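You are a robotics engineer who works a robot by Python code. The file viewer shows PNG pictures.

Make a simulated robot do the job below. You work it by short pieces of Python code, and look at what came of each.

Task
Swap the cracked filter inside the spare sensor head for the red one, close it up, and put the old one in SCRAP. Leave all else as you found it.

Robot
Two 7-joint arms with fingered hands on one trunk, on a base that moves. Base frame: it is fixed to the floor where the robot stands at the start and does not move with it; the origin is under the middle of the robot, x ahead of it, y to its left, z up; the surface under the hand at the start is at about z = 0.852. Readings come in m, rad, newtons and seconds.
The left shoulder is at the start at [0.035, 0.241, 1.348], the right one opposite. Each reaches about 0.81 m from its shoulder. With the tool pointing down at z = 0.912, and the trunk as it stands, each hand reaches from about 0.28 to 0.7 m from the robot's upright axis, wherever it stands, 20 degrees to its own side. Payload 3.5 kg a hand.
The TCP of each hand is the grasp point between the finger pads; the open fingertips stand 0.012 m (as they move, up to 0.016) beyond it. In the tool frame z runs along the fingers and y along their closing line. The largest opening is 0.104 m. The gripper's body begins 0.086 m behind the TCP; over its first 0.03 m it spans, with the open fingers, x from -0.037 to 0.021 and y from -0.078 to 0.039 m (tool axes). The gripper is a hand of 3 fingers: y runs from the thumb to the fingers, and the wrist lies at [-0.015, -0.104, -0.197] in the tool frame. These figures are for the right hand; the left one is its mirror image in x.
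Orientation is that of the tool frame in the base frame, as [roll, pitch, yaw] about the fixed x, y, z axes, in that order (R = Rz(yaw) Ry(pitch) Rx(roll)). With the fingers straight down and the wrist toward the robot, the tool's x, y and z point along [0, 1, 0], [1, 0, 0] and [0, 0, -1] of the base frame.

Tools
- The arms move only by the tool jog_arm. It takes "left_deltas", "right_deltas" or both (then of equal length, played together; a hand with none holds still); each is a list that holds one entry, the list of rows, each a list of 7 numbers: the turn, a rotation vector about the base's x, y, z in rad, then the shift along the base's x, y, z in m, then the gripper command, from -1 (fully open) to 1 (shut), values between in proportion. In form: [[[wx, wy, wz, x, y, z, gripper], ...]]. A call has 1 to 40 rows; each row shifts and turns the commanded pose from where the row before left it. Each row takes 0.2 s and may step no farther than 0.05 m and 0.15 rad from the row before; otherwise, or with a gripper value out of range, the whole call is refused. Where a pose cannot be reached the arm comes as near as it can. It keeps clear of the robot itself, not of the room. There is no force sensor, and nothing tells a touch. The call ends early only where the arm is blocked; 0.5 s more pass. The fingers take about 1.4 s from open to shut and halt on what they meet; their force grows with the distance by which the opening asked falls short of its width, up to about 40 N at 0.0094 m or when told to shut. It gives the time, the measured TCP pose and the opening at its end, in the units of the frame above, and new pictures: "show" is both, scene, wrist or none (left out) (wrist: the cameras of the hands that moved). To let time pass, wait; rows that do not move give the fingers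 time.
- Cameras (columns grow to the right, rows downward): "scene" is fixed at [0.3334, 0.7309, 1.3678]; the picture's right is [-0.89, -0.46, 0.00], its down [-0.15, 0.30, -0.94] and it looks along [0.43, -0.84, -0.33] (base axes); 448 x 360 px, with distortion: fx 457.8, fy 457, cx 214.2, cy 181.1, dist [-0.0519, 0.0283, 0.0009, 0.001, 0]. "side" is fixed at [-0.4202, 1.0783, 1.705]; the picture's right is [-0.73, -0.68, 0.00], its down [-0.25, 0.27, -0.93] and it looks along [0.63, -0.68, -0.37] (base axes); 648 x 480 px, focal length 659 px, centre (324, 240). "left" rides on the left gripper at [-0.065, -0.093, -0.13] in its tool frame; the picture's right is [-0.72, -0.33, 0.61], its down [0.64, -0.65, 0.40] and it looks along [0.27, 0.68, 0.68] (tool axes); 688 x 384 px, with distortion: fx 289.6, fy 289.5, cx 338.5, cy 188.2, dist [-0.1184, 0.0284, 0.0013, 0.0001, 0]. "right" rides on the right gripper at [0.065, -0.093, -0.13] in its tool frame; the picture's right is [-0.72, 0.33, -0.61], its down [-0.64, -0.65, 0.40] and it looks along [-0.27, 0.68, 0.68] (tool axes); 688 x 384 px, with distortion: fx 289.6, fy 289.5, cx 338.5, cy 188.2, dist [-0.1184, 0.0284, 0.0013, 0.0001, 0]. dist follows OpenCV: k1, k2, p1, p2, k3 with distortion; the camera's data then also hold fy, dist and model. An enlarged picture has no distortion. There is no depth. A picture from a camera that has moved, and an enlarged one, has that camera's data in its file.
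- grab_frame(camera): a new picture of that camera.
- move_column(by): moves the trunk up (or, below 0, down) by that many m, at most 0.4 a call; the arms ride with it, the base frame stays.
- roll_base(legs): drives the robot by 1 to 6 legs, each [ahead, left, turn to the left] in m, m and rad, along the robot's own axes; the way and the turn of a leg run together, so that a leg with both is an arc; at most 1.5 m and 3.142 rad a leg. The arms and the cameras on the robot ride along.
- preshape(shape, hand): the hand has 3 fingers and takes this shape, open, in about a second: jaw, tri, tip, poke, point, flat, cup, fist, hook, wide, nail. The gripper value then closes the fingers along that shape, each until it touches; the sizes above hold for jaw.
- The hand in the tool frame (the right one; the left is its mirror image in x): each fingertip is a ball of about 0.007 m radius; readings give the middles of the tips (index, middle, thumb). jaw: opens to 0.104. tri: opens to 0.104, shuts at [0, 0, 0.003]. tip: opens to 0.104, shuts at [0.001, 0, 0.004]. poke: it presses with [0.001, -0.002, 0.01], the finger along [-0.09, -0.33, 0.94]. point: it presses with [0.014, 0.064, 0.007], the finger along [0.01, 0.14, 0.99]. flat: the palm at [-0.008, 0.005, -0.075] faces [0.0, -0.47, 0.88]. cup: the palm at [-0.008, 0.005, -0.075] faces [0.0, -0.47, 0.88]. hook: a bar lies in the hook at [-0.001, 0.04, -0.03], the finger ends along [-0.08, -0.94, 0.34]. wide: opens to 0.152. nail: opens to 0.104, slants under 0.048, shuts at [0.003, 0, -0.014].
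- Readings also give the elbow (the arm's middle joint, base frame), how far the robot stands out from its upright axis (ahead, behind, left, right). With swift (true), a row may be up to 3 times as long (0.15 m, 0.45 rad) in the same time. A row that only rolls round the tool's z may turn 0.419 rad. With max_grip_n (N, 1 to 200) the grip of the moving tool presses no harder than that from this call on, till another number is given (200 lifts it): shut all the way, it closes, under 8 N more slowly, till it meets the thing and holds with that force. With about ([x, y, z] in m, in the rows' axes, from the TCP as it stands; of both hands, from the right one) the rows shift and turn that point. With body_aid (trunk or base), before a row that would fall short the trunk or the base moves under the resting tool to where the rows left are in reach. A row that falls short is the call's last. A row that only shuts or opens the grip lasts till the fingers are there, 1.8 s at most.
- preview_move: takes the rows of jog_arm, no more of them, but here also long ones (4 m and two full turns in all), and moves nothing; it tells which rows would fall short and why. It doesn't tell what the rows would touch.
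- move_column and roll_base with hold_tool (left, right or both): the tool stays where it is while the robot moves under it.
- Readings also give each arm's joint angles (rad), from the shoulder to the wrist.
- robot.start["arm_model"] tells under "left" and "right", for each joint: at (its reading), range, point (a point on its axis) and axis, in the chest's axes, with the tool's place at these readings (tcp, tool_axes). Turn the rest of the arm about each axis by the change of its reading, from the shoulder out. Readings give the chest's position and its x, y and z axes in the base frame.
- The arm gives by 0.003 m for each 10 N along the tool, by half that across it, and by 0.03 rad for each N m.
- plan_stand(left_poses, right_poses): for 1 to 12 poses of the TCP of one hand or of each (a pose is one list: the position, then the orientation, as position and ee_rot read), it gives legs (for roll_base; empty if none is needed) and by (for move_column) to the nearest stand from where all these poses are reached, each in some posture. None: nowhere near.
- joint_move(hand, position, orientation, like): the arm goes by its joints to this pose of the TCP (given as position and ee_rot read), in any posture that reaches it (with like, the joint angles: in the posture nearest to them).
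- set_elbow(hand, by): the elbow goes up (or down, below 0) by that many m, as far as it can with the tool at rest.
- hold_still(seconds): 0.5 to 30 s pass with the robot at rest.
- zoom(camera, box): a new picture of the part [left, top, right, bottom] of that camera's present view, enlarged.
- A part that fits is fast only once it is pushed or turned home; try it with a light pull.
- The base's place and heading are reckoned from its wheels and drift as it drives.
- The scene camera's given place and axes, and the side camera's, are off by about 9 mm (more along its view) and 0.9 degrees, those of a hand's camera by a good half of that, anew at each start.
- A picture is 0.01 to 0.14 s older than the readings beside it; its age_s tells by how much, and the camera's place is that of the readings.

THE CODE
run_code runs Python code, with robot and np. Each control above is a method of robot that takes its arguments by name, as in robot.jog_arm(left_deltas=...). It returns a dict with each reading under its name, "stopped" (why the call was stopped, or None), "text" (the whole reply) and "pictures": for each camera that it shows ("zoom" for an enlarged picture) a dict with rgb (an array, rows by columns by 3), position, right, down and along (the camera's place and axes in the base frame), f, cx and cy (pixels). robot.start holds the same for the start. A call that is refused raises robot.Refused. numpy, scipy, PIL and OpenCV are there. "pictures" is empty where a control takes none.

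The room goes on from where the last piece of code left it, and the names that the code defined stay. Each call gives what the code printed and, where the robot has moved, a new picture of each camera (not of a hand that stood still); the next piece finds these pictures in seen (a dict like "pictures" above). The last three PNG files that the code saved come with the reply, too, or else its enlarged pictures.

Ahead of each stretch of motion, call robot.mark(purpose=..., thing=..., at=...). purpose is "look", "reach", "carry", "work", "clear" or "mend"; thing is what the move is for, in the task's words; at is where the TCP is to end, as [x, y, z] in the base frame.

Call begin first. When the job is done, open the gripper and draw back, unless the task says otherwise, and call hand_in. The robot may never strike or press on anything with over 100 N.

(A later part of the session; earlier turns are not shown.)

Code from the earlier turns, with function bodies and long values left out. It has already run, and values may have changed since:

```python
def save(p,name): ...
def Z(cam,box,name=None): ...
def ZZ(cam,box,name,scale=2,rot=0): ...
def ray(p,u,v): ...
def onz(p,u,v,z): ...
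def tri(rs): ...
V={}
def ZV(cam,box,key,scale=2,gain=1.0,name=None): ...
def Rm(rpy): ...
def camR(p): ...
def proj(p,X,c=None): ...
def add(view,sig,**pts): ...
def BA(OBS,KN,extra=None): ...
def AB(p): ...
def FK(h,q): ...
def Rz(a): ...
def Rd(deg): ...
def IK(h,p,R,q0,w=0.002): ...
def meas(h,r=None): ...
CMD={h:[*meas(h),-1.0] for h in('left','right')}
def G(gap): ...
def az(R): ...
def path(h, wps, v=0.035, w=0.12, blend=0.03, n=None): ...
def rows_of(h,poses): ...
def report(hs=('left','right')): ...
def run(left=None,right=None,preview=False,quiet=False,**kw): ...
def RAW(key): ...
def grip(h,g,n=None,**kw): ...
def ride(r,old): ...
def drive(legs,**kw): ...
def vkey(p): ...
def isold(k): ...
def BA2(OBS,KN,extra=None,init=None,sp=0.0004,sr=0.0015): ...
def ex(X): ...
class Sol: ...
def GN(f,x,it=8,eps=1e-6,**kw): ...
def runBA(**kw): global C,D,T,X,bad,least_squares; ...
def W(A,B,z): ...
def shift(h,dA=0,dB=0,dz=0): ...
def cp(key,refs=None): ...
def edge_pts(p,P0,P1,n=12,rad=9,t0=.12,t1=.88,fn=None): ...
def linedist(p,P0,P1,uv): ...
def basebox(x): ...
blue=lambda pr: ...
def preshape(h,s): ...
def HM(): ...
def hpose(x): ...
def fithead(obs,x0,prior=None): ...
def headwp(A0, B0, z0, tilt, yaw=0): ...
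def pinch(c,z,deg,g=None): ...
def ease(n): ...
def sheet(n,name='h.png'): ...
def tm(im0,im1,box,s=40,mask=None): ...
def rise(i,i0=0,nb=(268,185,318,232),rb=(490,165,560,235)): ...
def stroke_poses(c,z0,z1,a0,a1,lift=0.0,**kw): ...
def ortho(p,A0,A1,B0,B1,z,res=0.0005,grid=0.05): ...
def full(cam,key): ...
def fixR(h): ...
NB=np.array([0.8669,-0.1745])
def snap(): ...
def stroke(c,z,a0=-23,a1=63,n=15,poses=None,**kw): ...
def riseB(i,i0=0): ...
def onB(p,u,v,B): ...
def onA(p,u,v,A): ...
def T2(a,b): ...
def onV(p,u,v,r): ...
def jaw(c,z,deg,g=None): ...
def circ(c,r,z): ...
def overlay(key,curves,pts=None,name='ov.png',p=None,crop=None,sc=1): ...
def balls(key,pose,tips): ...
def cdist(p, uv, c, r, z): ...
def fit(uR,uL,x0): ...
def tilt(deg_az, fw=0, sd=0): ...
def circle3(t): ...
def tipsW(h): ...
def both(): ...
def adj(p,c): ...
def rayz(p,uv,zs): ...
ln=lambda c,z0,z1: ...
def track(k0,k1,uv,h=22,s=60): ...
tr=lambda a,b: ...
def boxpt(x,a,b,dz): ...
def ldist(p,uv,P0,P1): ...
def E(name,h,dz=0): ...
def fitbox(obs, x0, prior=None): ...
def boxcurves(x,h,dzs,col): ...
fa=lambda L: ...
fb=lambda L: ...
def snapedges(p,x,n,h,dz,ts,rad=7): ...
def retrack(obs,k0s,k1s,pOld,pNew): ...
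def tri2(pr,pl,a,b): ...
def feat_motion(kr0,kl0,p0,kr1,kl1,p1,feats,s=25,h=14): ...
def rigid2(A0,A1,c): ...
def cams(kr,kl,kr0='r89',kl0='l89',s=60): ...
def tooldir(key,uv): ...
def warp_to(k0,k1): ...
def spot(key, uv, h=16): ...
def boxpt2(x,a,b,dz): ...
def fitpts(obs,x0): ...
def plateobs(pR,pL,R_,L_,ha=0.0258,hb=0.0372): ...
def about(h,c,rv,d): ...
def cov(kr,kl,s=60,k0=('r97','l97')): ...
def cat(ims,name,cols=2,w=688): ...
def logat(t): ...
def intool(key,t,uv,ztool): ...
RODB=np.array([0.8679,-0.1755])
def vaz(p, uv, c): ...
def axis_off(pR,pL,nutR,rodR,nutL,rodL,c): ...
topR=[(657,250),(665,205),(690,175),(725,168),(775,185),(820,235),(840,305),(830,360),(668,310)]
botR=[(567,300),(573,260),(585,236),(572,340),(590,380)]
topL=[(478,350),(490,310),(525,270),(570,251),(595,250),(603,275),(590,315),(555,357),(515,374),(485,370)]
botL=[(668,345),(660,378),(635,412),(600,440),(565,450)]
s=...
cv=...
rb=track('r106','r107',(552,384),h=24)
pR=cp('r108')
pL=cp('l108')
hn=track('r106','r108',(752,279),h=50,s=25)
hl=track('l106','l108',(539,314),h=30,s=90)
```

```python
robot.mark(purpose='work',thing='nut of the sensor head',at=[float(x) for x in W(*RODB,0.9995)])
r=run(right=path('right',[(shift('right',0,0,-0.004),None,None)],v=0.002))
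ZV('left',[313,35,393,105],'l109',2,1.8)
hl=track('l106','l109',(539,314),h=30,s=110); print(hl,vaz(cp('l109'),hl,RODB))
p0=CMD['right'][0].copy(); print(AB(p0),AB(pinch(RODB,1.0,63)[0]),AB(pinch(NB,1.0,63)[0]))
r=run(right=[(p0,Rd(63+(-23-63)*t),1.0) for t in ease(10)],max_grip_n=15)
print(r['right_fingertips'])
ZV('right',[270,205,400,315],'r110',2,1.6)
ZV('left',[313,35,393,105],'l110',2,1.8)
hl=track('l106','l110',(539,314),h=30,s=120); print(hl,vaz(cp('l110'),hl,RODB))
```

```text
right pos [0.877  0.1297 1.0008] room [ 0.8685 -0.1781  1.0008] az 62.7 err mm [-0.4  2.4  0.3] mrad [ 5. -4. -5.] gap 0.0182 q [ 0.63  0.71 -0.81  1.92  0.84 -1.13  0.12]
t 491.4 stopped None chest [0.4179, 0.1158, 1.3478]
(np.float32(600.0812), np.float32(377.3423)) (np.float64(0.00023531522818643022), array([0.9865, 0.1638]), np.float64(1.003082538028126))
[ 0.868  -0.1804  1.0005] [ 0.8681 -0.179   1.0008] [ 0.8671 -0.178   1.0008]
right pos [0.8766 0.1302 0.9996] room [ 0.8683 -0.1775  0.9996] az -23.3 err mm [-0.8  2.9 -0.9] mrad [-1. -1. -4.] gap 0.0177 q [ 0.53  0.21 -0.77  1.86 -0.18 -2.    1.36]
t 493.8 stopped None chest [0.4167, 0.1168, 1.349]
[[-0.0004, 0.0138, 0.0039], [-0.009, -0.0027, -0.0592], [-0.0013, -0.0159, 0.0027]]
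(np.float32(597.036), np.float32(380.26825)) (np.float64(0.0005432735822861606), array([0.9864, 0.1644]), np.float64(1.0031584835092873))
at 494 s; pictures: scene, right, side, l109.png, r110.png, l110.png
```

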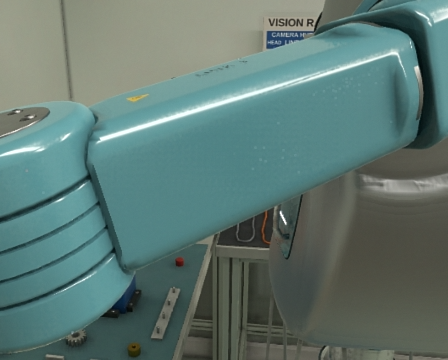

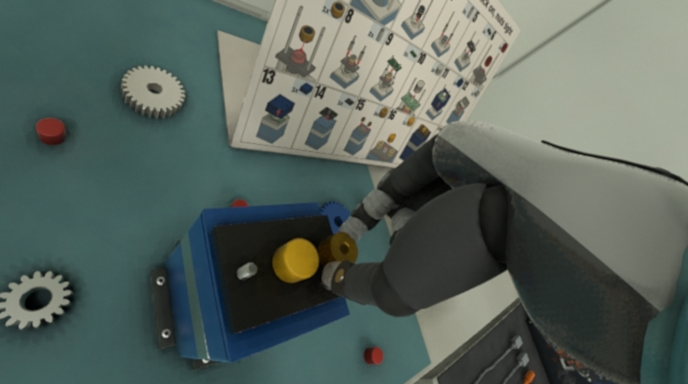

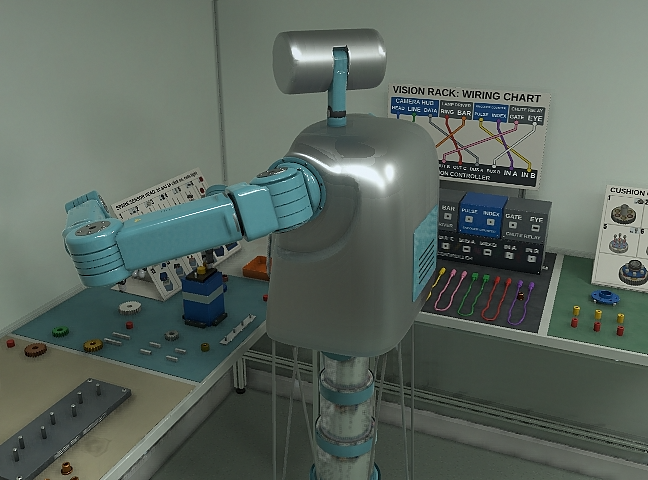

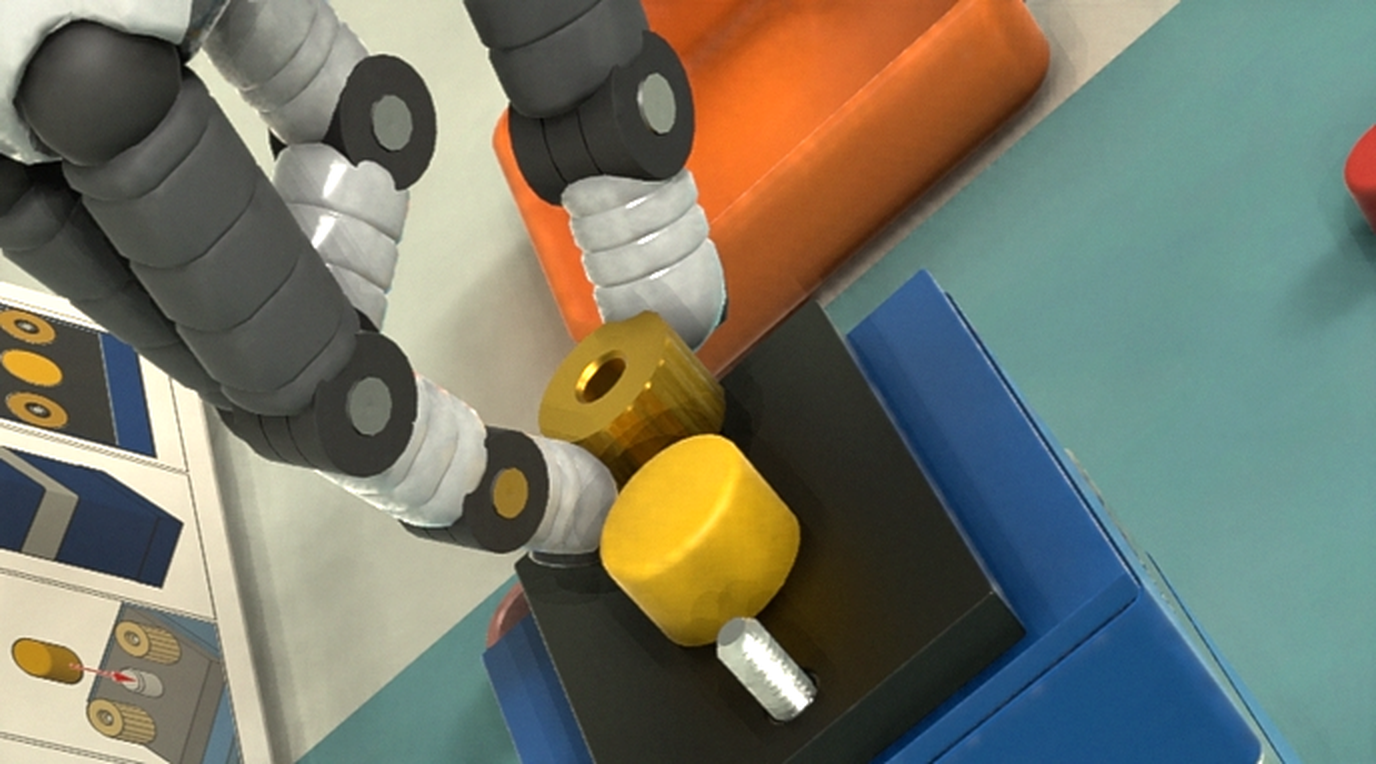

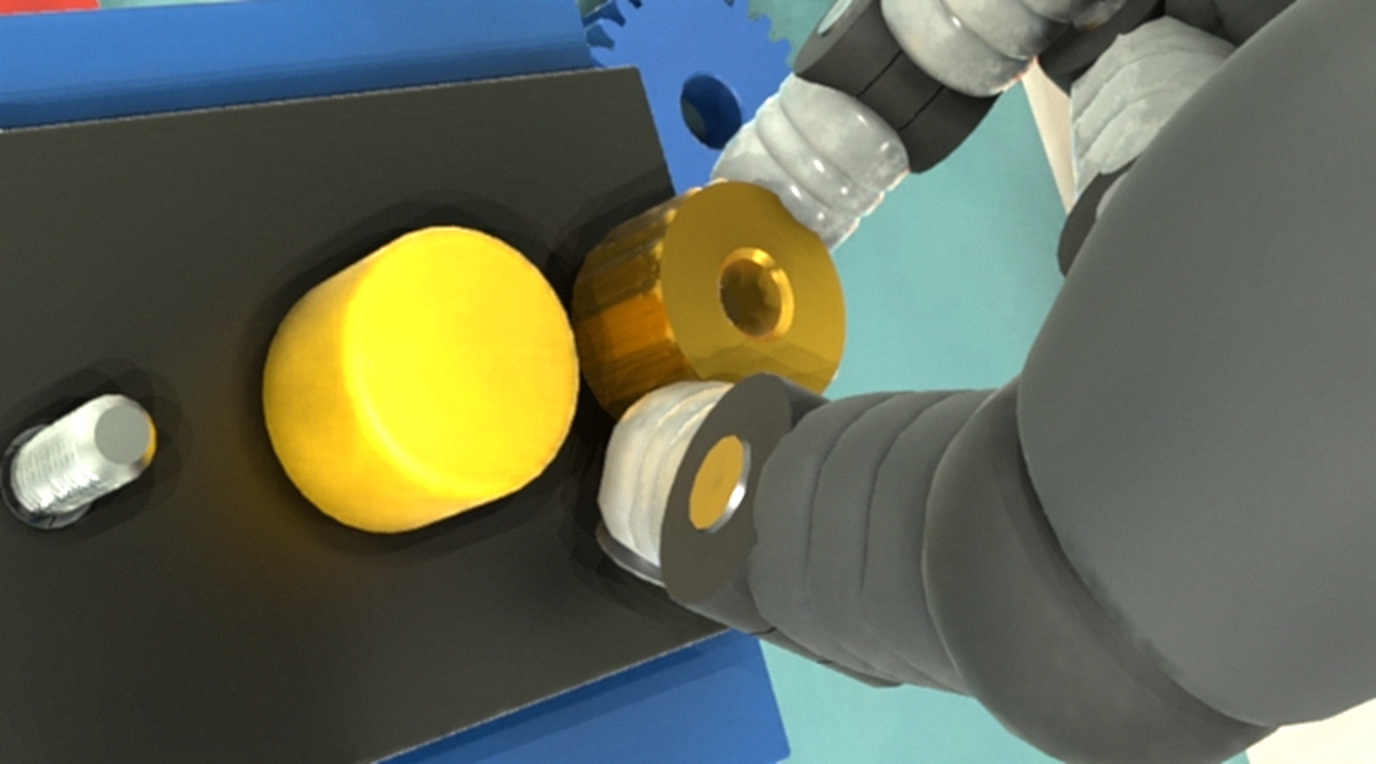

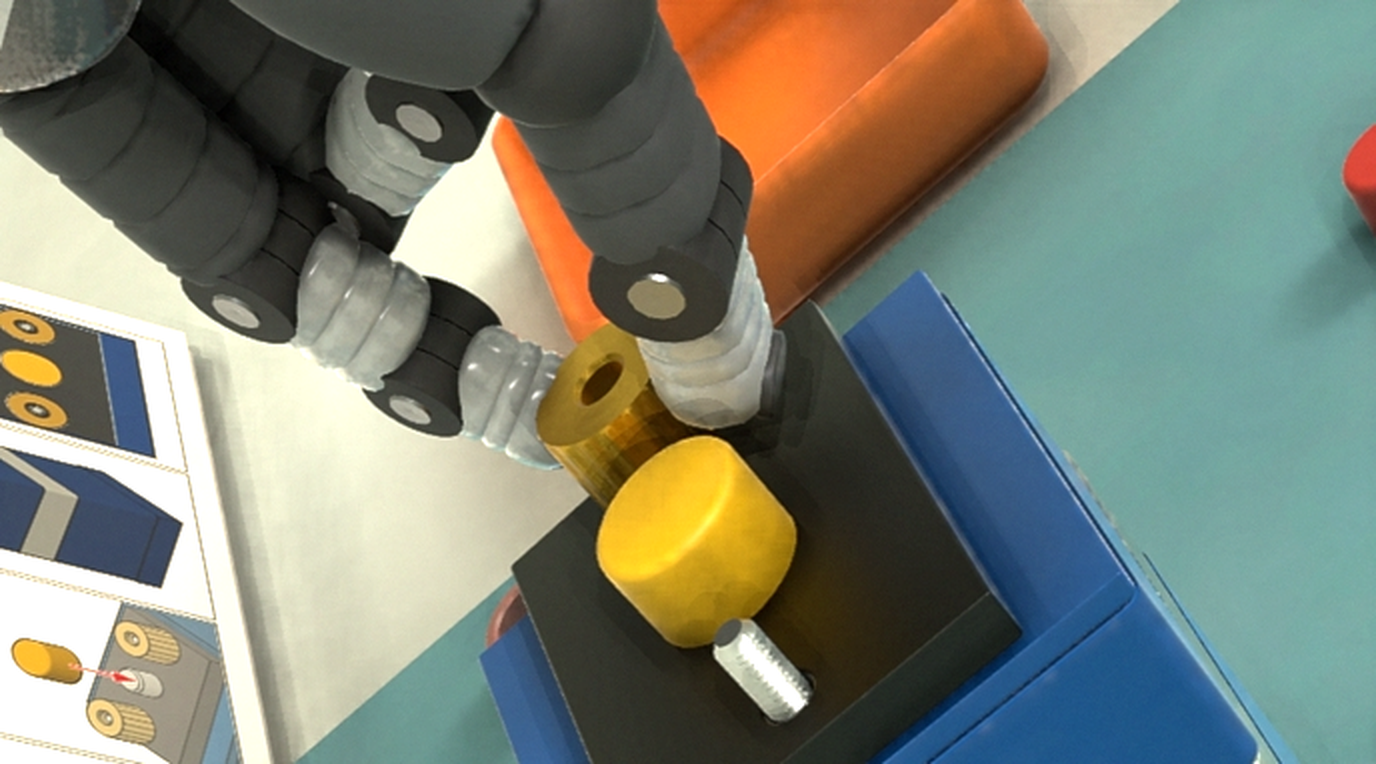

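```python
NH=[]
def tight_poses(c,z,a0=63,a1=-23,gopen=G(0.031),nback=6,nturn=8,press=0.0):
    p,R,g=CMD['right']; acur=az(R); ps=[(p,R,gopen)]
    for t in ease(nback): ps.append((p,Rd(acur+(a0-acur)*t),gopen))
    q=W(*c,z)
    if np.linalg.norm(q-p)>1e-5: ps.append((q,Rd(a0),gopen))
    ps.append((q,Rd(a0),1.0))
    if press: q=q-[0,0,press]; ps.append((q,Rd(a0),1.0))
    for t in ease(nturn): ps.append((q,Rd(a0+(a1-a0)*t),1.0))
    return ps
def nut_h(k,ref='l110',uv=(597,380),refs=((735,634),(988,595),(513,567)),c=None):
    c=RODB if c is None else c
    d=np.array(track(ref,k,uv,h=26,s=45))-uv; d0=np.mean([np.array(track(ref,k,u,h=22,s=25))-u for u in refs],0)
    p=cp(ref); q=W(*c,1.001); dz=proj(p,q+[0,0,.001])-proj(p,q); return float((d-d0)@dz/(dz@dz)),(d-d0).round(1),d0.round(1)
def tighten(c,z,n=15,box=[313,35,393,105],meas_kw={},**kw):
    r=run(right=tight_poses(c,z,**kw),quiet=True,max_grip_n=n); p,R=meas('right')
    k='ln%d'%len(NH); ZV('left',box,k,2,1.8,name='/tmp/x.png'); ZV('right',[270,205,400,315],'r'+k[1:],2,1.6,name='/tmp/x.png'); h=nut_h(k,**meas_kw); NH.append(h[0])
    print(k,'t',r['clock'],AB(p).round(4),'az %.1f'%az(R),r['right_fingertips'][0],r['right_fingertips'][2],'dz %.2f'%h[0],h[1],h[2]); return r
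CB=(0.8679,-0.1795)
for i in range(3): tighten(CB,1.003-0.00024*i,press=0.001 if i==0 else 0)
cat([V[k]['rgb'] for k in ('ln0','rn0','ln2','rn2')],'a.png')
```

```text
ln0 t 499.6 [ 0.8659 -0.1766  1.001 ] az -23.3 [-0.0004, 0.0138, 0.0039] [-0.0014, -0.0152, 0.0032] dz -0.16 [0.7 0.9] [-2.1  2.7]
ln1 t 505.0 [ 0.8658 -0.1764  1.0014] az -23.4 [-0.0004, 0.0138, 0.0039] [-0.0014, -0.0152, 0.0032] dz -0.37 [1.8 2. ] [ 1.4 -1.9]
ln2 t 510.7 [ 0.8657 -0.1763  1.0006] az -23.4 [0.0011, 0.0149, 0.0021] [-0.001, -0.0151, 0.002] dz -0.63 [3.  3.4] [-1.8  0.7]
at 511 s; pictures: scene, side, x.png, a.png
```

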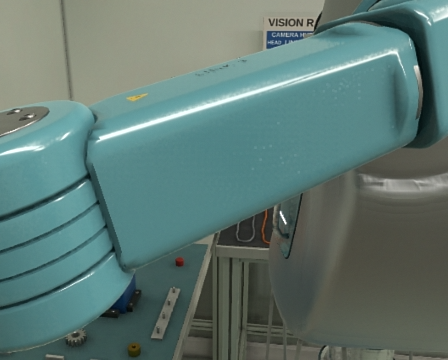

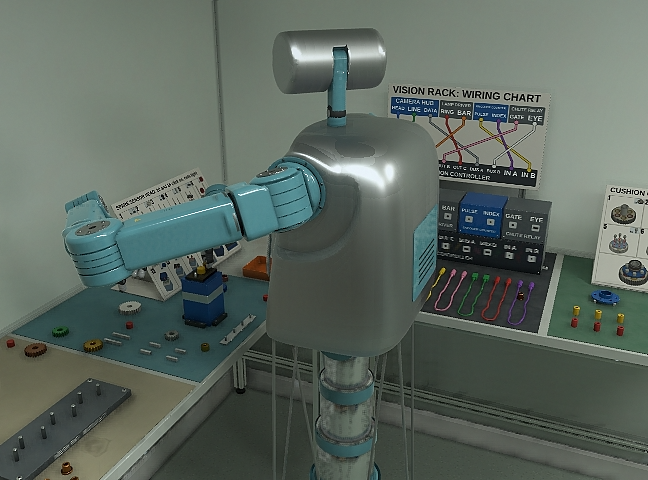

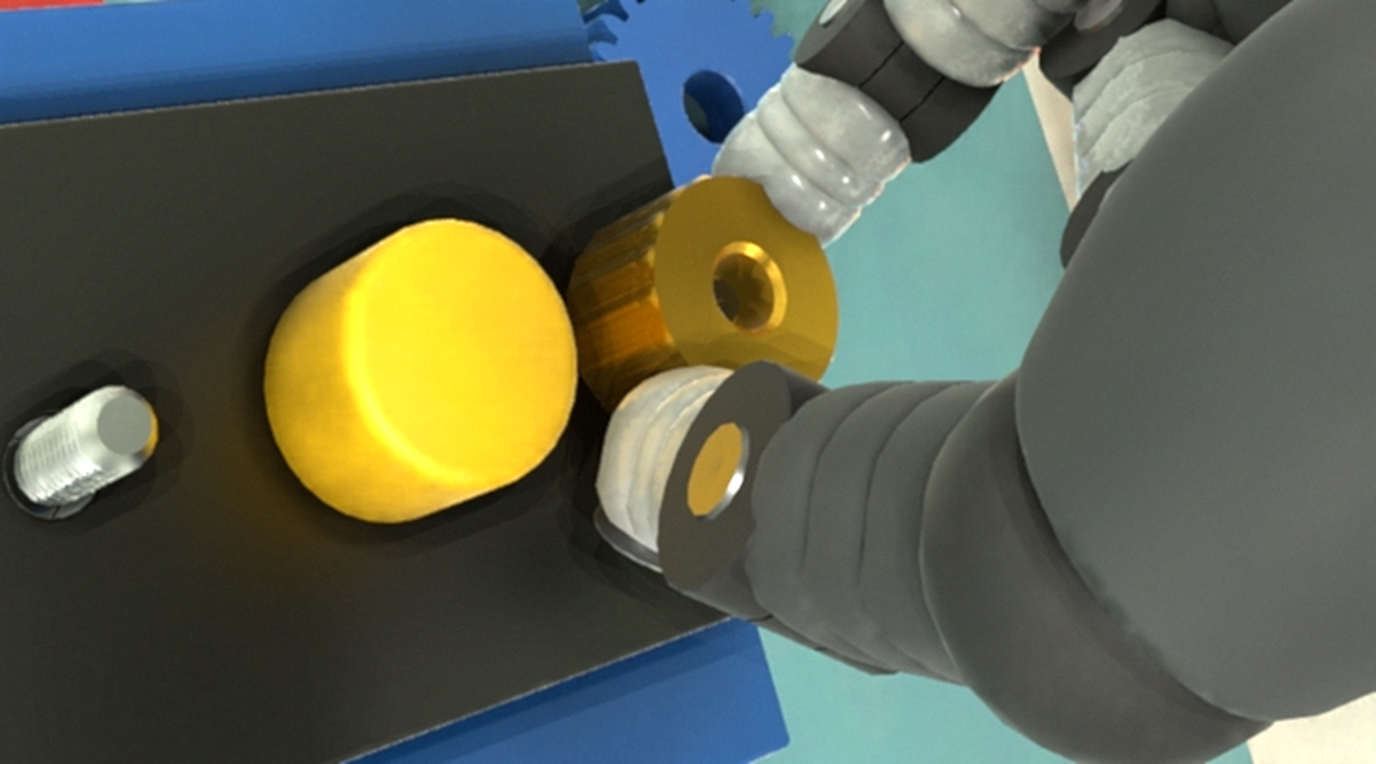

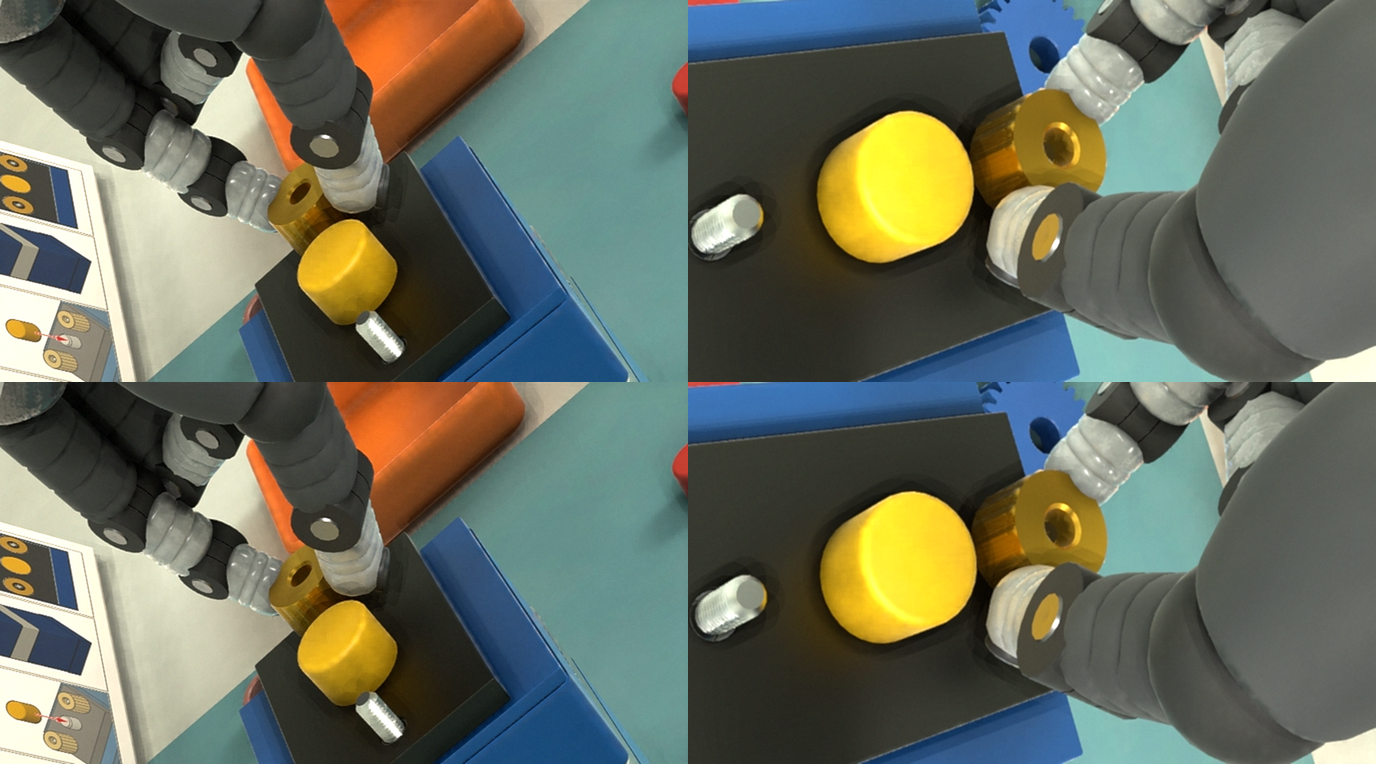

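```python
import inspect
print(NH)
report()
```

```text
[-0.16412489884379342, -0.3736496453647617, -0.6279828478457956]
left pos [0.8003 0.396  1.0693] room [0.8875 0.0984 1.0693] az -59.9 err mm [-0.6  2.2 -0.7] mrad [0. 3. 1.] gap 0.0602 q [ 1.34  0.76 -1.44  1.63  1.74 -0.98 -0.65]
right pos [0.8738 0.1304 1.0006] room [ 0.8657 -0.1763  1.0006] az -23.4 err mm [-3.2  2.2 -1.9] mrad [ 2.  1. -6.] gap 0.0181 q [ 0.56  0.22 -0.8   1.86 -0.14 -2.01  1.4 ]
t 510.7 stopped None chest [0.4171, 0.1168, 1.3494]
at 511 s; pictures: none, as the robot has not moved
```

```python
print(AB(CMD['right'][0]))
robot.mark(purpose='work',thing='nut of the sensor head',at=W(*RODB,1.0).tolist())
for i in range(3,9):
    r=tighten(CB,1.003-0.00024*i)
print(np.round(NH,2))
cat([V['ln%d'%(len(NH)-1)]['rgb'],V['rn%d'%(len(NH)-1)]['rgb']],'a.png')
```

```text
[ 0.8679 -0.1795  1.0025]
ln3 t 516.4 [ 0.8673 -0.1767  0.9999] az -23.3 [0.0025, 0.0137, 0.0054] [-0.0018, -0.0162, 0.0035] dz -0.79 [4.2 3.9] [ 1.3 -0.6]
ln4 t 521.7 [ 0.8675 -0.177   1.0007] az -23.2 [0.0019, 0.0143, 0.0042] [-0.0007, -0.0162, 0.0027] dz -0.99 [5.8 4.4] [ 1.3 -0.2]
ln5 t 527.5 [ 0.8655 -0.1787  1.0004] az -23.0 [0.0016, 0.0127, 0.004] [-0.0003, -0.0169, 0.0013] dz -1.14 [7.6 4.3] [1.4 2.8]
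ln6 t 533.6 [ 0.8666 -0.1761  1.0002] az -23.2 [0.0003, 0.0143, 0.0047] [0.0007, -0.0155, 0.0021] dz -1.34 [9.5 4.5] [ 1.3 -0.6]
ln7 t 540.0 [ 0.8668 -0.1785  0.9997] az -22.9 [-0.0004, 0.0129, 0.0046] [-0.0011, -0.0162, 0.0031] dz -1.58 [10.5  5.9] [0.1 0.9]
ln8 t 545.8 [ 0.8667 -0.1776  1.0002] az -22.8 [0.0009, 0.0131, 0.004] [-0.0001, -0.0166, 0.0033] dz -1.91 [13.3  6.6] [-2.2  2.9]
[-0.16 -0.37 -0.63 -0.79 -0.99 -1.14 -1.34 -1.58 -1.91]
at 546 s; pictures: scene, right, side, x.png, a.png
```

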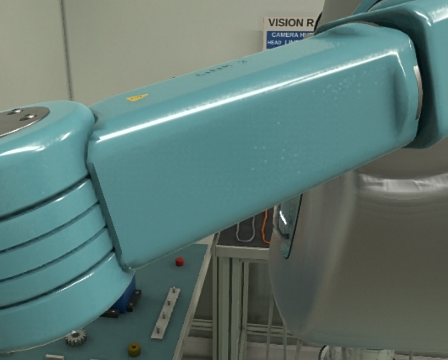

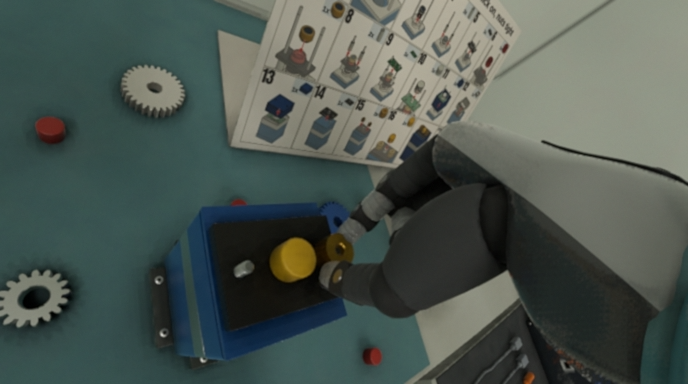

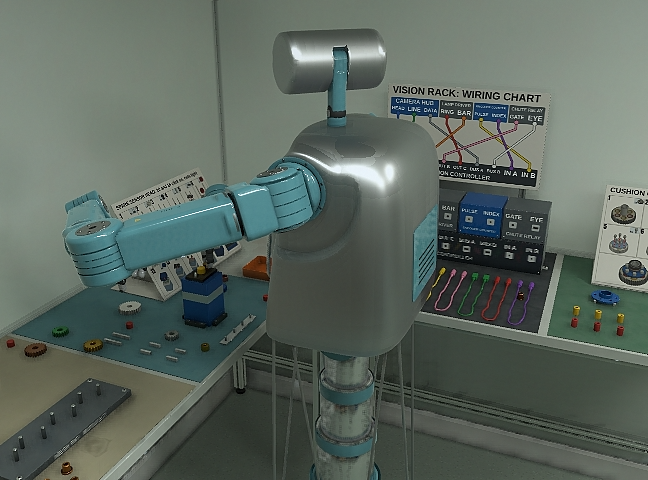

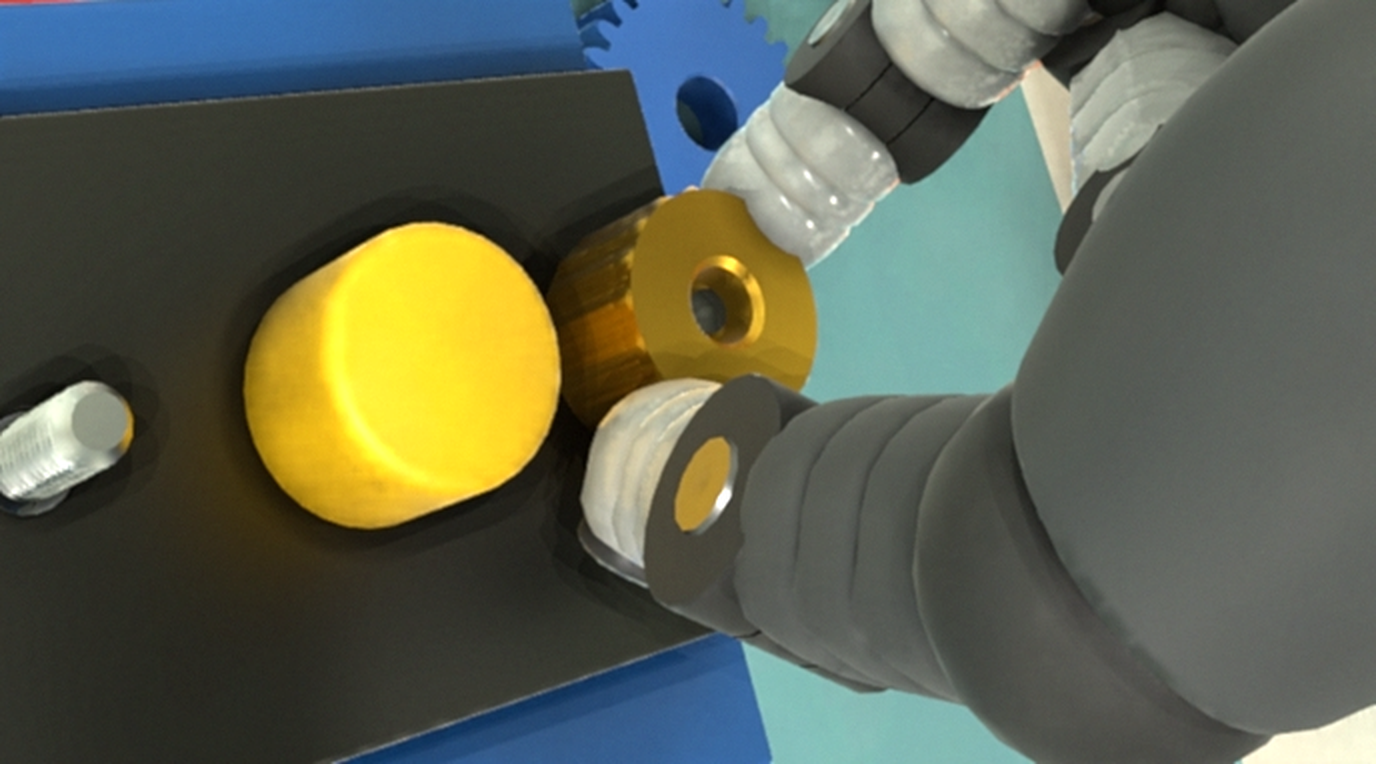

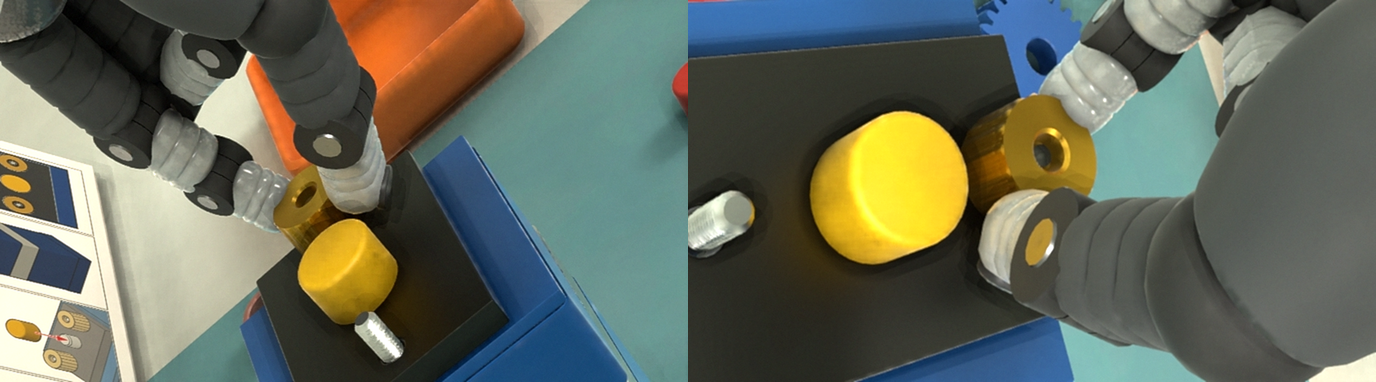

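```python
for i in range(9,16):
    r=tighten(CB,1.003-0.00022*i)
    if len(NH)>3 and NH[-1]-NH[-3]>-0.1: break
print(np.round(NH,2))
cat([V['ln%d'%(len(NH)-1)]['rgb'],V['rn%d'%(len(NH)-1)]['rgb']],'a.png')
```

```text
ln9 t 551.7 [ 0.8662 -0.1786  1.0016] az -23.0 [0.0017, 0.0125, 0.0051] [-0.0001, -0.0166, 0.0033] dz -2.08 [14.5  7.2] [-3.4  2.6]
ln10 t 557.5 [ 0.8662 -0.177   0.999 ] az -23.0 [0.0005, 0.0143, 0.0051] [-0.0009, -0.016, 0.0033] dz -2.26 [16.1  7.5] [-3.3  2.5]
ln11 t 563.3 [ 0.8684 -0.1792  1.0006] az -22.8 [0.0028, 0.0121, 0.0048] [-0.0009, -0.016, 0.0033] dz -2.43 [17.   8.3] [-7.1  6.8]
weak match ln12 (597, 380) 0.78
ln12 t 569.1 [ 0.8689 -0.1791  1.0002] az -22.8 [-0.0001, 0.0133, 0.004] [-0.0007, -0.0167, 0.0027] dz -2.58 [19.3  7.8] [-4.2  2.7]
weak match ln13 (597, 380) 0.67
ln13 t 574.9 [ 0.8684 -0.1772  1.001 ] az -22.9 [-0.0001, 0.0133, 0.004] [-0.001, -0.0166, 0.0032] dz -1.36 [-31.7  40.6] [-4.1  4.4]
[-0.16 -0.37 -0.63 -0.79 -0.99 -1.14 -1.34 -1.58 -1.91 -2.08 -2.26 -2.43 -2.58 -1.36]
at 575 s; pictures: scene, side, x.png, a.png
```

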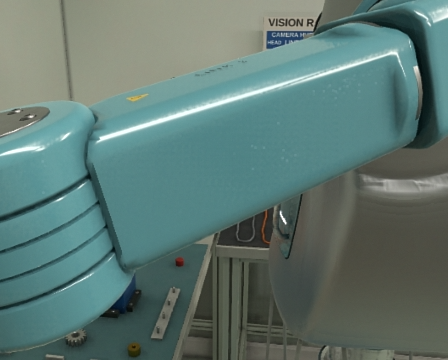

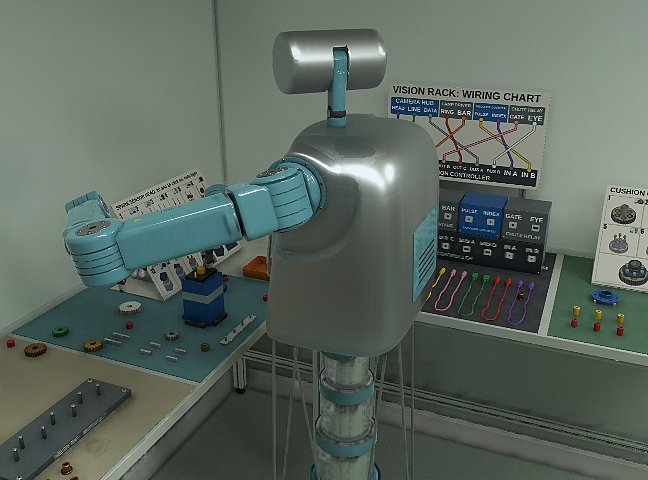

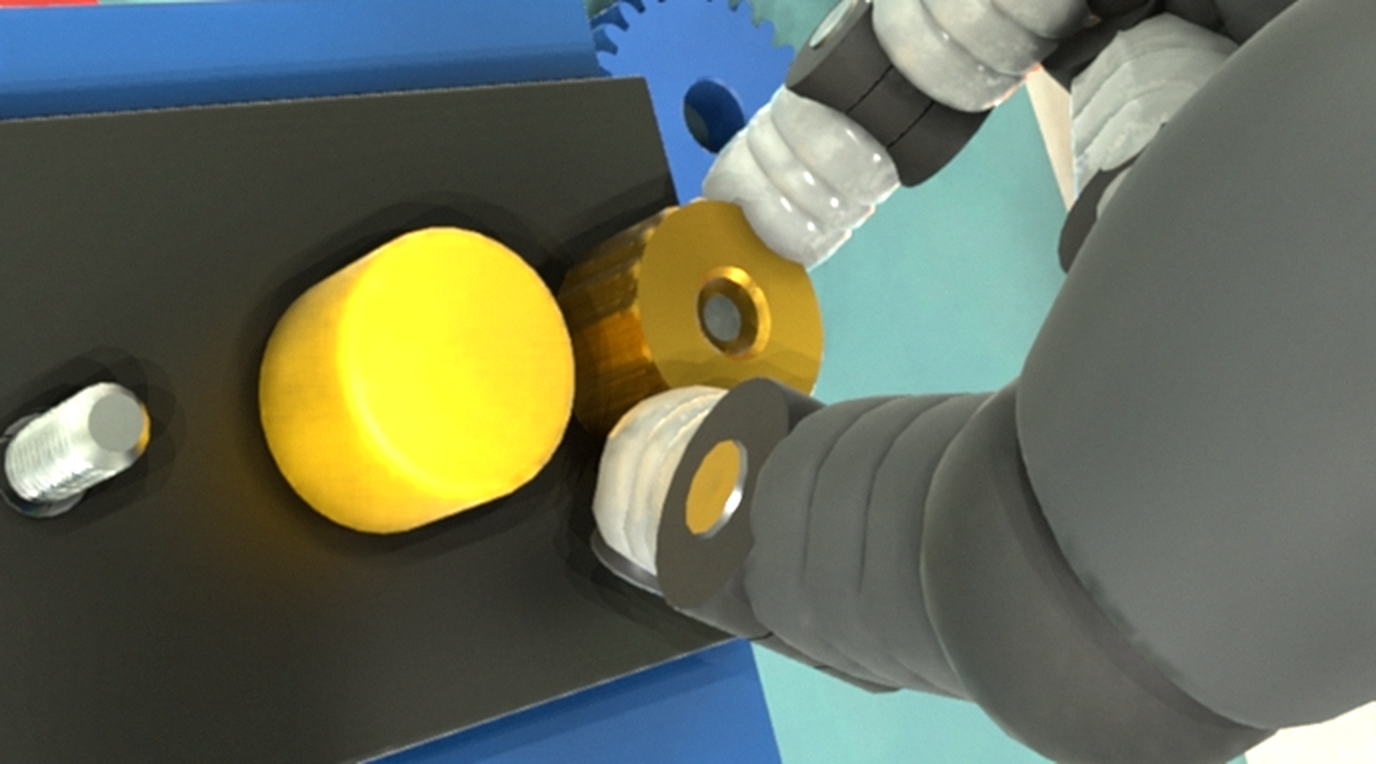

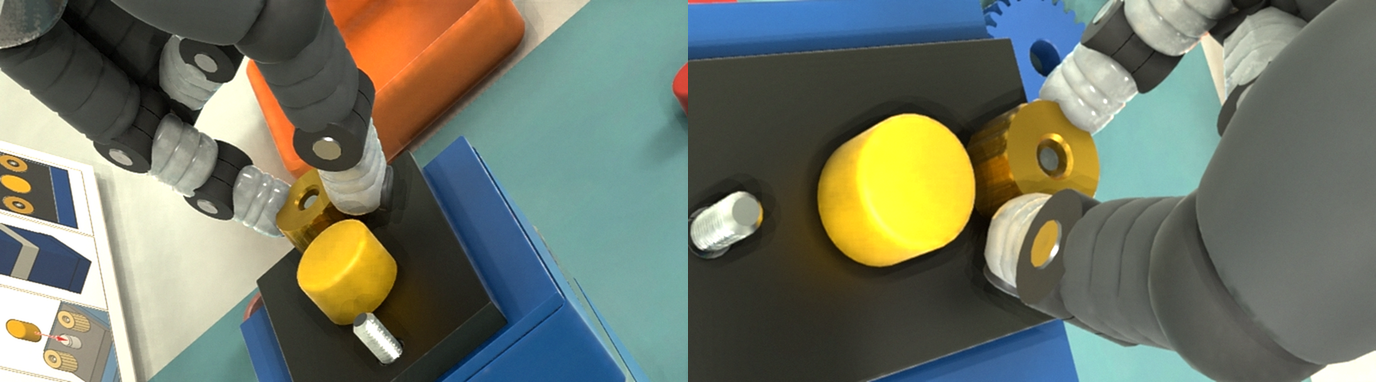

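```python
def cropcat(keys,box,name,sc=2,cols=3):
    ims=[np.asarray(V[k]['rgb'])[box[1]:box[3],box[0]:box[2]] for k in keys]
    cat(ims,name,cols=cols,w=int((box[2]-box[0])*sc))
cropcat(['rn%d'%i for i in range(8,14)],[600,160,860,420],'a.png',sc=1.8)
cropcat(['ln%d'%i for i in range(8,14)],[480,280,740,540],'b.png',sc=1.8)
```

```text
at 575 s; pictures: a.png, b.png
```

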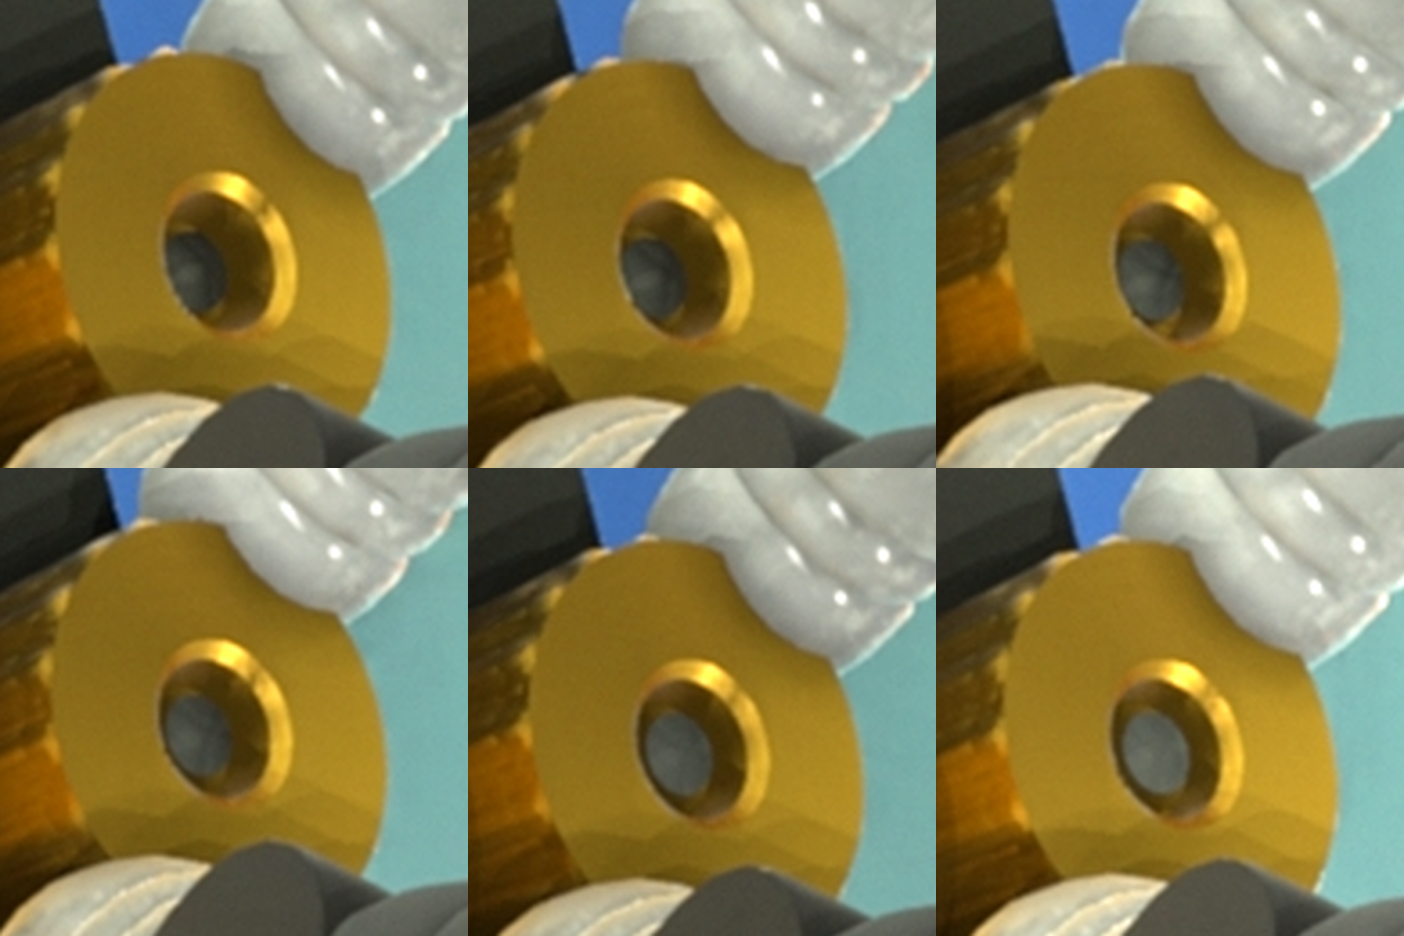

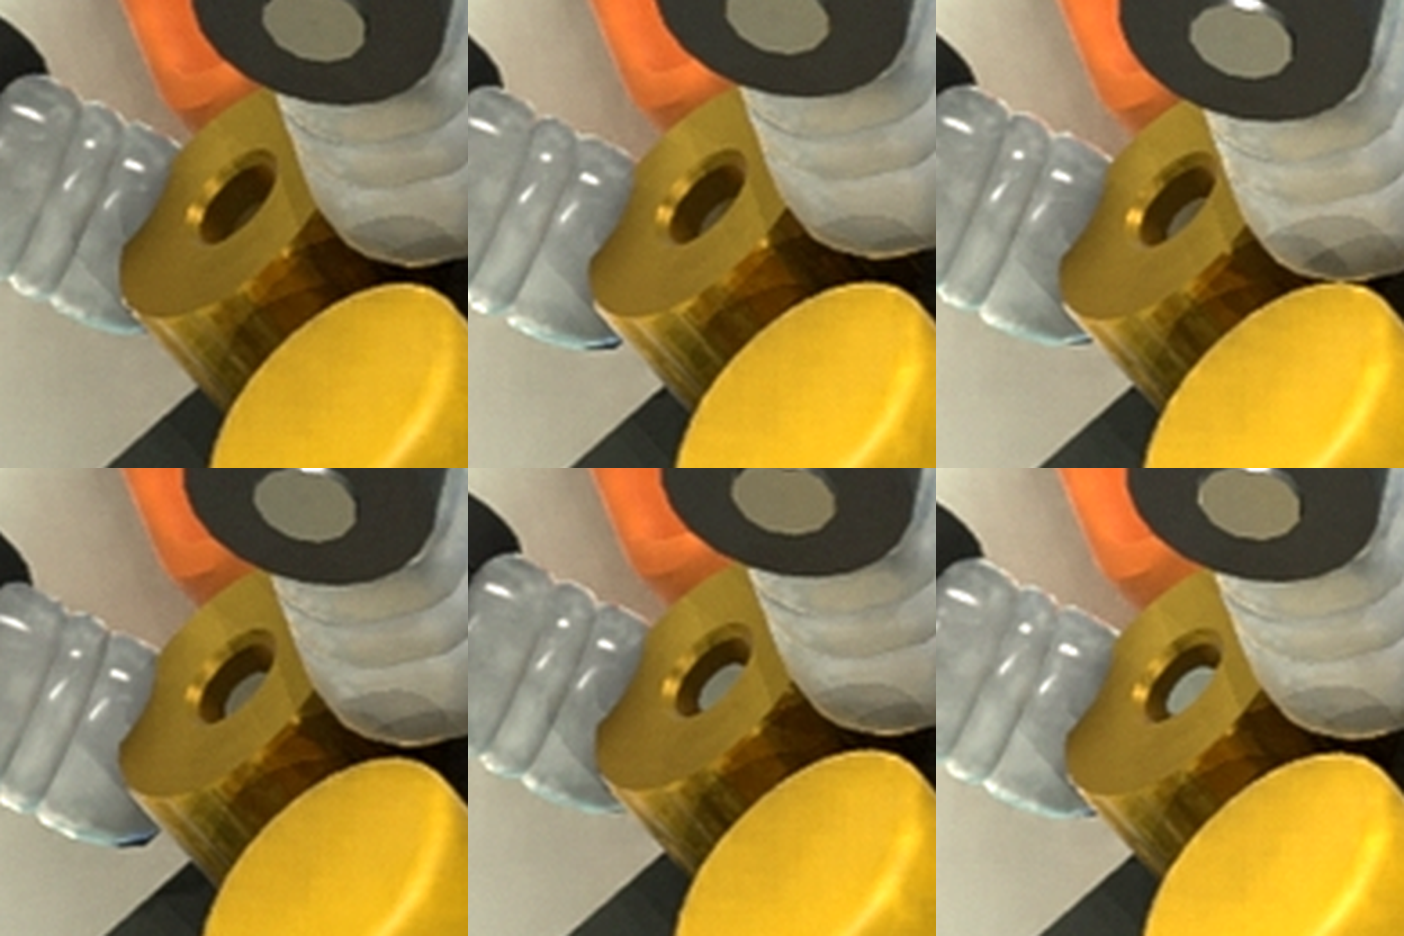

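```python
def nut_h(k,ref='ln8',uvs=(((583,447),22),((586,400),9)),refs=((735,634),(988,595),(513,567)),c=None,base=-1.91):
    c=RODB if c is None else c
    ds=np.array([np.array(track(ref,k,uv,h=h,s=45))-uv for uv,h in uvs]); d=ds.mean(0); d0=np.mean([np.array(track(ref,k,u,h=22,s=25))-u for u in refs],0)
    p=cp(ref); q=W(*c,1.001); dz=proj(p,q+[0,0,.001])-proj(p,q); return float((d-d0)@dz/(dz@dz))+base,(ds-d0).round(1).tolist(),d0.round(1)
for i in range(0,14): print(i,nut_h('ln%d'%i))
print([k for k in V if k[0] in 'rl'][:200])
```

```text
0 (-0.31317654636408765, [[-9.7, -6.0], [-12.3, -5.3]], array([ 0.1, -0.4]))
1 (-0.676120120915394, [[-4.2, -6.1], [-10.9, -4.3]], array([ 3.2, -5.1]))
2 (-0.8277900390307429, [[-5.6, -4.4], [-10.1, -2.5]], array([ 0.4, -2.4]))
weak match ln3 (583, 447) 0.75
3 (-1.078724869799169, [[-0.4, -5.2], [-8.4, -3.0]], array([ 3.2, -3.8]))
weak match ln4 (583, 447) 0.76
4 (-1.2952602182103954, [[-0.7, -3.3], [-7.4, -1.4]], array([ 3.4, -3.6]))
5 (-1.4476510251580903, [[1.8, -3.9], [-5.2, -2.0]], array([ 3.5, -0.6]))
6 (-1.5594645995179945, [[0.4, -2.5], [-3.7, -1.3]], array([ 3.4, -4. ]))
7 (-1.786231680954443, [[1.3, -1.2], [-2.5, -0.1]], array([ 2.3, -2.2]))
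8 (-1.9121549680003773, [[-0.0, 0.0], [0.0, 0.0]], array([-0.,  0.]))
9 (-2.195336528537241, [[4.9, -0.8], [2.0, 0.2]], array([-1.4, -0.4]))
10 (-2.3556921233357113, [[3.8, 0.5], [3.2, 1.9]], array([-1.3, -0.3]))
weak match ln11 (583, 447) 0.71
11 (-2.5983679402291755, [[6.8, 1.0], [3.9, 2.8]], array([-4.9,  3.8]))
12 (-2.665057026940944, [[3.8, 2.9], [6.0, 3.0]], array([-2. , -0.1]))
13 (-2.90611416563467, [[5.9, 3.3], [6.9, 4.5]], array([-2. ,  1.6]))
['l1', 'r1', 'l2', 'r2', 'r3', 'l3', 'r4', 'r5', 'l5', 'r6', 'l6', 'l7', 'r7', 'l8', 'r8', 'l9', 'r10', 'l10', 'r11', 'l11', 'r12', 'l12', 'r13', 'l13', 'r12b', 'r14', 'l14', 'r15', 'l15', 'r16', 'l16', 'r17', 'l17', 'r18', 'l18', 'lf', 'r21', 'l21', 'r22', 'r23', 'l23', 'r24', 'r25', 'l25', 'r26', 'r27', 'l27', 'r28', 'r29', 'l29', 'r30', 'l30', 'r31', 'l31', 'r32', 'r33', 'l33', 'r34', 'r35', 'r36', 'l36', 'r37', 'l37', 'r38', 'r39', 'r40', 'r41', 'r42', 'l42', 'r43', 'r44', 'l44', 'r45', 'l45', 'r46', 'l46', 'r47', 'r48', 'l48', 'r49', 'r50', 'l50', 'r51', 'l51', 'r52', 'r53', 'l53', 'l54', 'r54', 'l55', 'r55', 'l56', 'r56', 'l57', 'r57', 'l58', 'r58', 'l59', 'r59', 'r60', 'r61', 'r62', 'l63', 'rf63', 'r63', 'l64', 'l65', 'l66', 'l67', 'r67', 'l68', 'r68', 'l69', 'r69', 'r70', 'r71', 'l71', 'l72', 'r72', 'r73', 'r74', 'r75', 'r76', 'l76', 'r77', 'l77', 'r78', 'l78', 'r79', 'l79', 'r80', 'r81', 'l81', 'r82', 'l82', 'r83', 'l83', 'r84', 'l84', 'r85', 'l85', 'r86', 'l86', 'r87', 'r88', 'l88', 'r89', 'l89', 'r90', 'l90', 'r91', 'l91', 'r92', 'l92', 'l92z', 'r93', 'l93', 'r94', 'l94', 'r95', 'l95', 'r96', 'r29w', 'r97', 'l97', 'r96w', 'r98', 'l98', 'r99', 'l99', 'r100', 'l100', 'l100z', 'r101', 'l101', 'l101z', 'r102', 'l102', 'l102z', 'r103', 'l103', 'r104', 'r105', 'r106', 'l106', 'r107', 'l107', 'r108', 'l108', 'l109', 'r110',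 'l110', 'ln0', 'rn0', 'ln1', 'rn1', 'ln2', 'rn2', 'ln3', 'rn3']
at 575 s; pictures: none, as the robot has not moved
```

```python
def nut_h(k,ref='ln8',uvs=(((586,400),9),),refs=((735,634),(988,595),(513,567)),c=None,base=-1.91):
    c=RODB if c is None else c
    ds=np.array([np.array(track(ref,k,uv,h=h,s=25))-uv for uv,h in uvs]); d=ds.mean(0); d0=np.mean([np.array(track(ref,k,u,h=22,s=25))-u for u in refs],0)
    p=cp(ref); q=W(*c,1.001); dz=proj(p,q+[0,0,.001])-proj(p,q); return float((d-d0)@dz/(dz@dz))+base,(ds-d0).round(1).tolist(),d0.round(1)
NH[:]=[nut_h('ln%d'%i)[0] for i in range(14)]
print(np.round(NH,2))
for i in range(14,18):
    r=tighten(CB,1.003-0.00022*i)
    if NH[-1]-NH[-2]>-0.05: break
print(np.round(NH,2))
n=len(NH)
cropcat(['rn%d'%i for i in range(n-6,n)],[600,160,860,420],'a.png',sc=1.8)
cropcat(['ln%d'%i for i in range(n-6,n)],[480,280,740,540],'b.png',sc=1.8)
```

```text
[-0.24 -0.47 -0.72 -0.83 -1.09 -1.23 -1.43 -1.67 -1.91 -2.11 -2.4  -2.56 -2.78 -3.02]
ln14 t 580.6 [ 0.8683 -0.1766  1.0006] az -23.1 [0.0012, 0.0136, 0.0044] [-0.001, -0.0166, 0.0032] dz -3.26 [[8.4, 5.5]] [-2.5 -3.8]
ln15 t 586.0 [ 0.8661 -0.1779  0.9995] az -23.2 [0.0012, 0.0136, 0.0044] [-0.001, -0.0166, 0.0032] dz -3.47 [[9.2, 6.9]] [-2.3  0.4]
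ln16 t 591.7 [ 0.8675 -0.1785  0.9996] az -22.9 [0.0016, 0.0127, 0.0045] [-0.0003, -0.0163, 0.0034] dz -3.67 [[11.2, 7.0]] [-3.3  2.5]
ln17 t 597.1 [ 0.8674 -0.1777  0.9999] az -22.8 [0.0016, 0.0121, 0.0036] [-0.0036, -0.0163, 0.0022] dz -3.67 [[15.9, 2.9]] [-2.3  6. ]
[-0.24 -0.47 -0.72 -0.83 -1.09 -1.23 -1.43 -1.67 -1.91 -2.11 -2.4  -2.56 -2.78 -3.02 -3.26 -3.47 -3.67 -3.67]
at 597 s; pictures: scene, side, x.png, a.png, b.png
```

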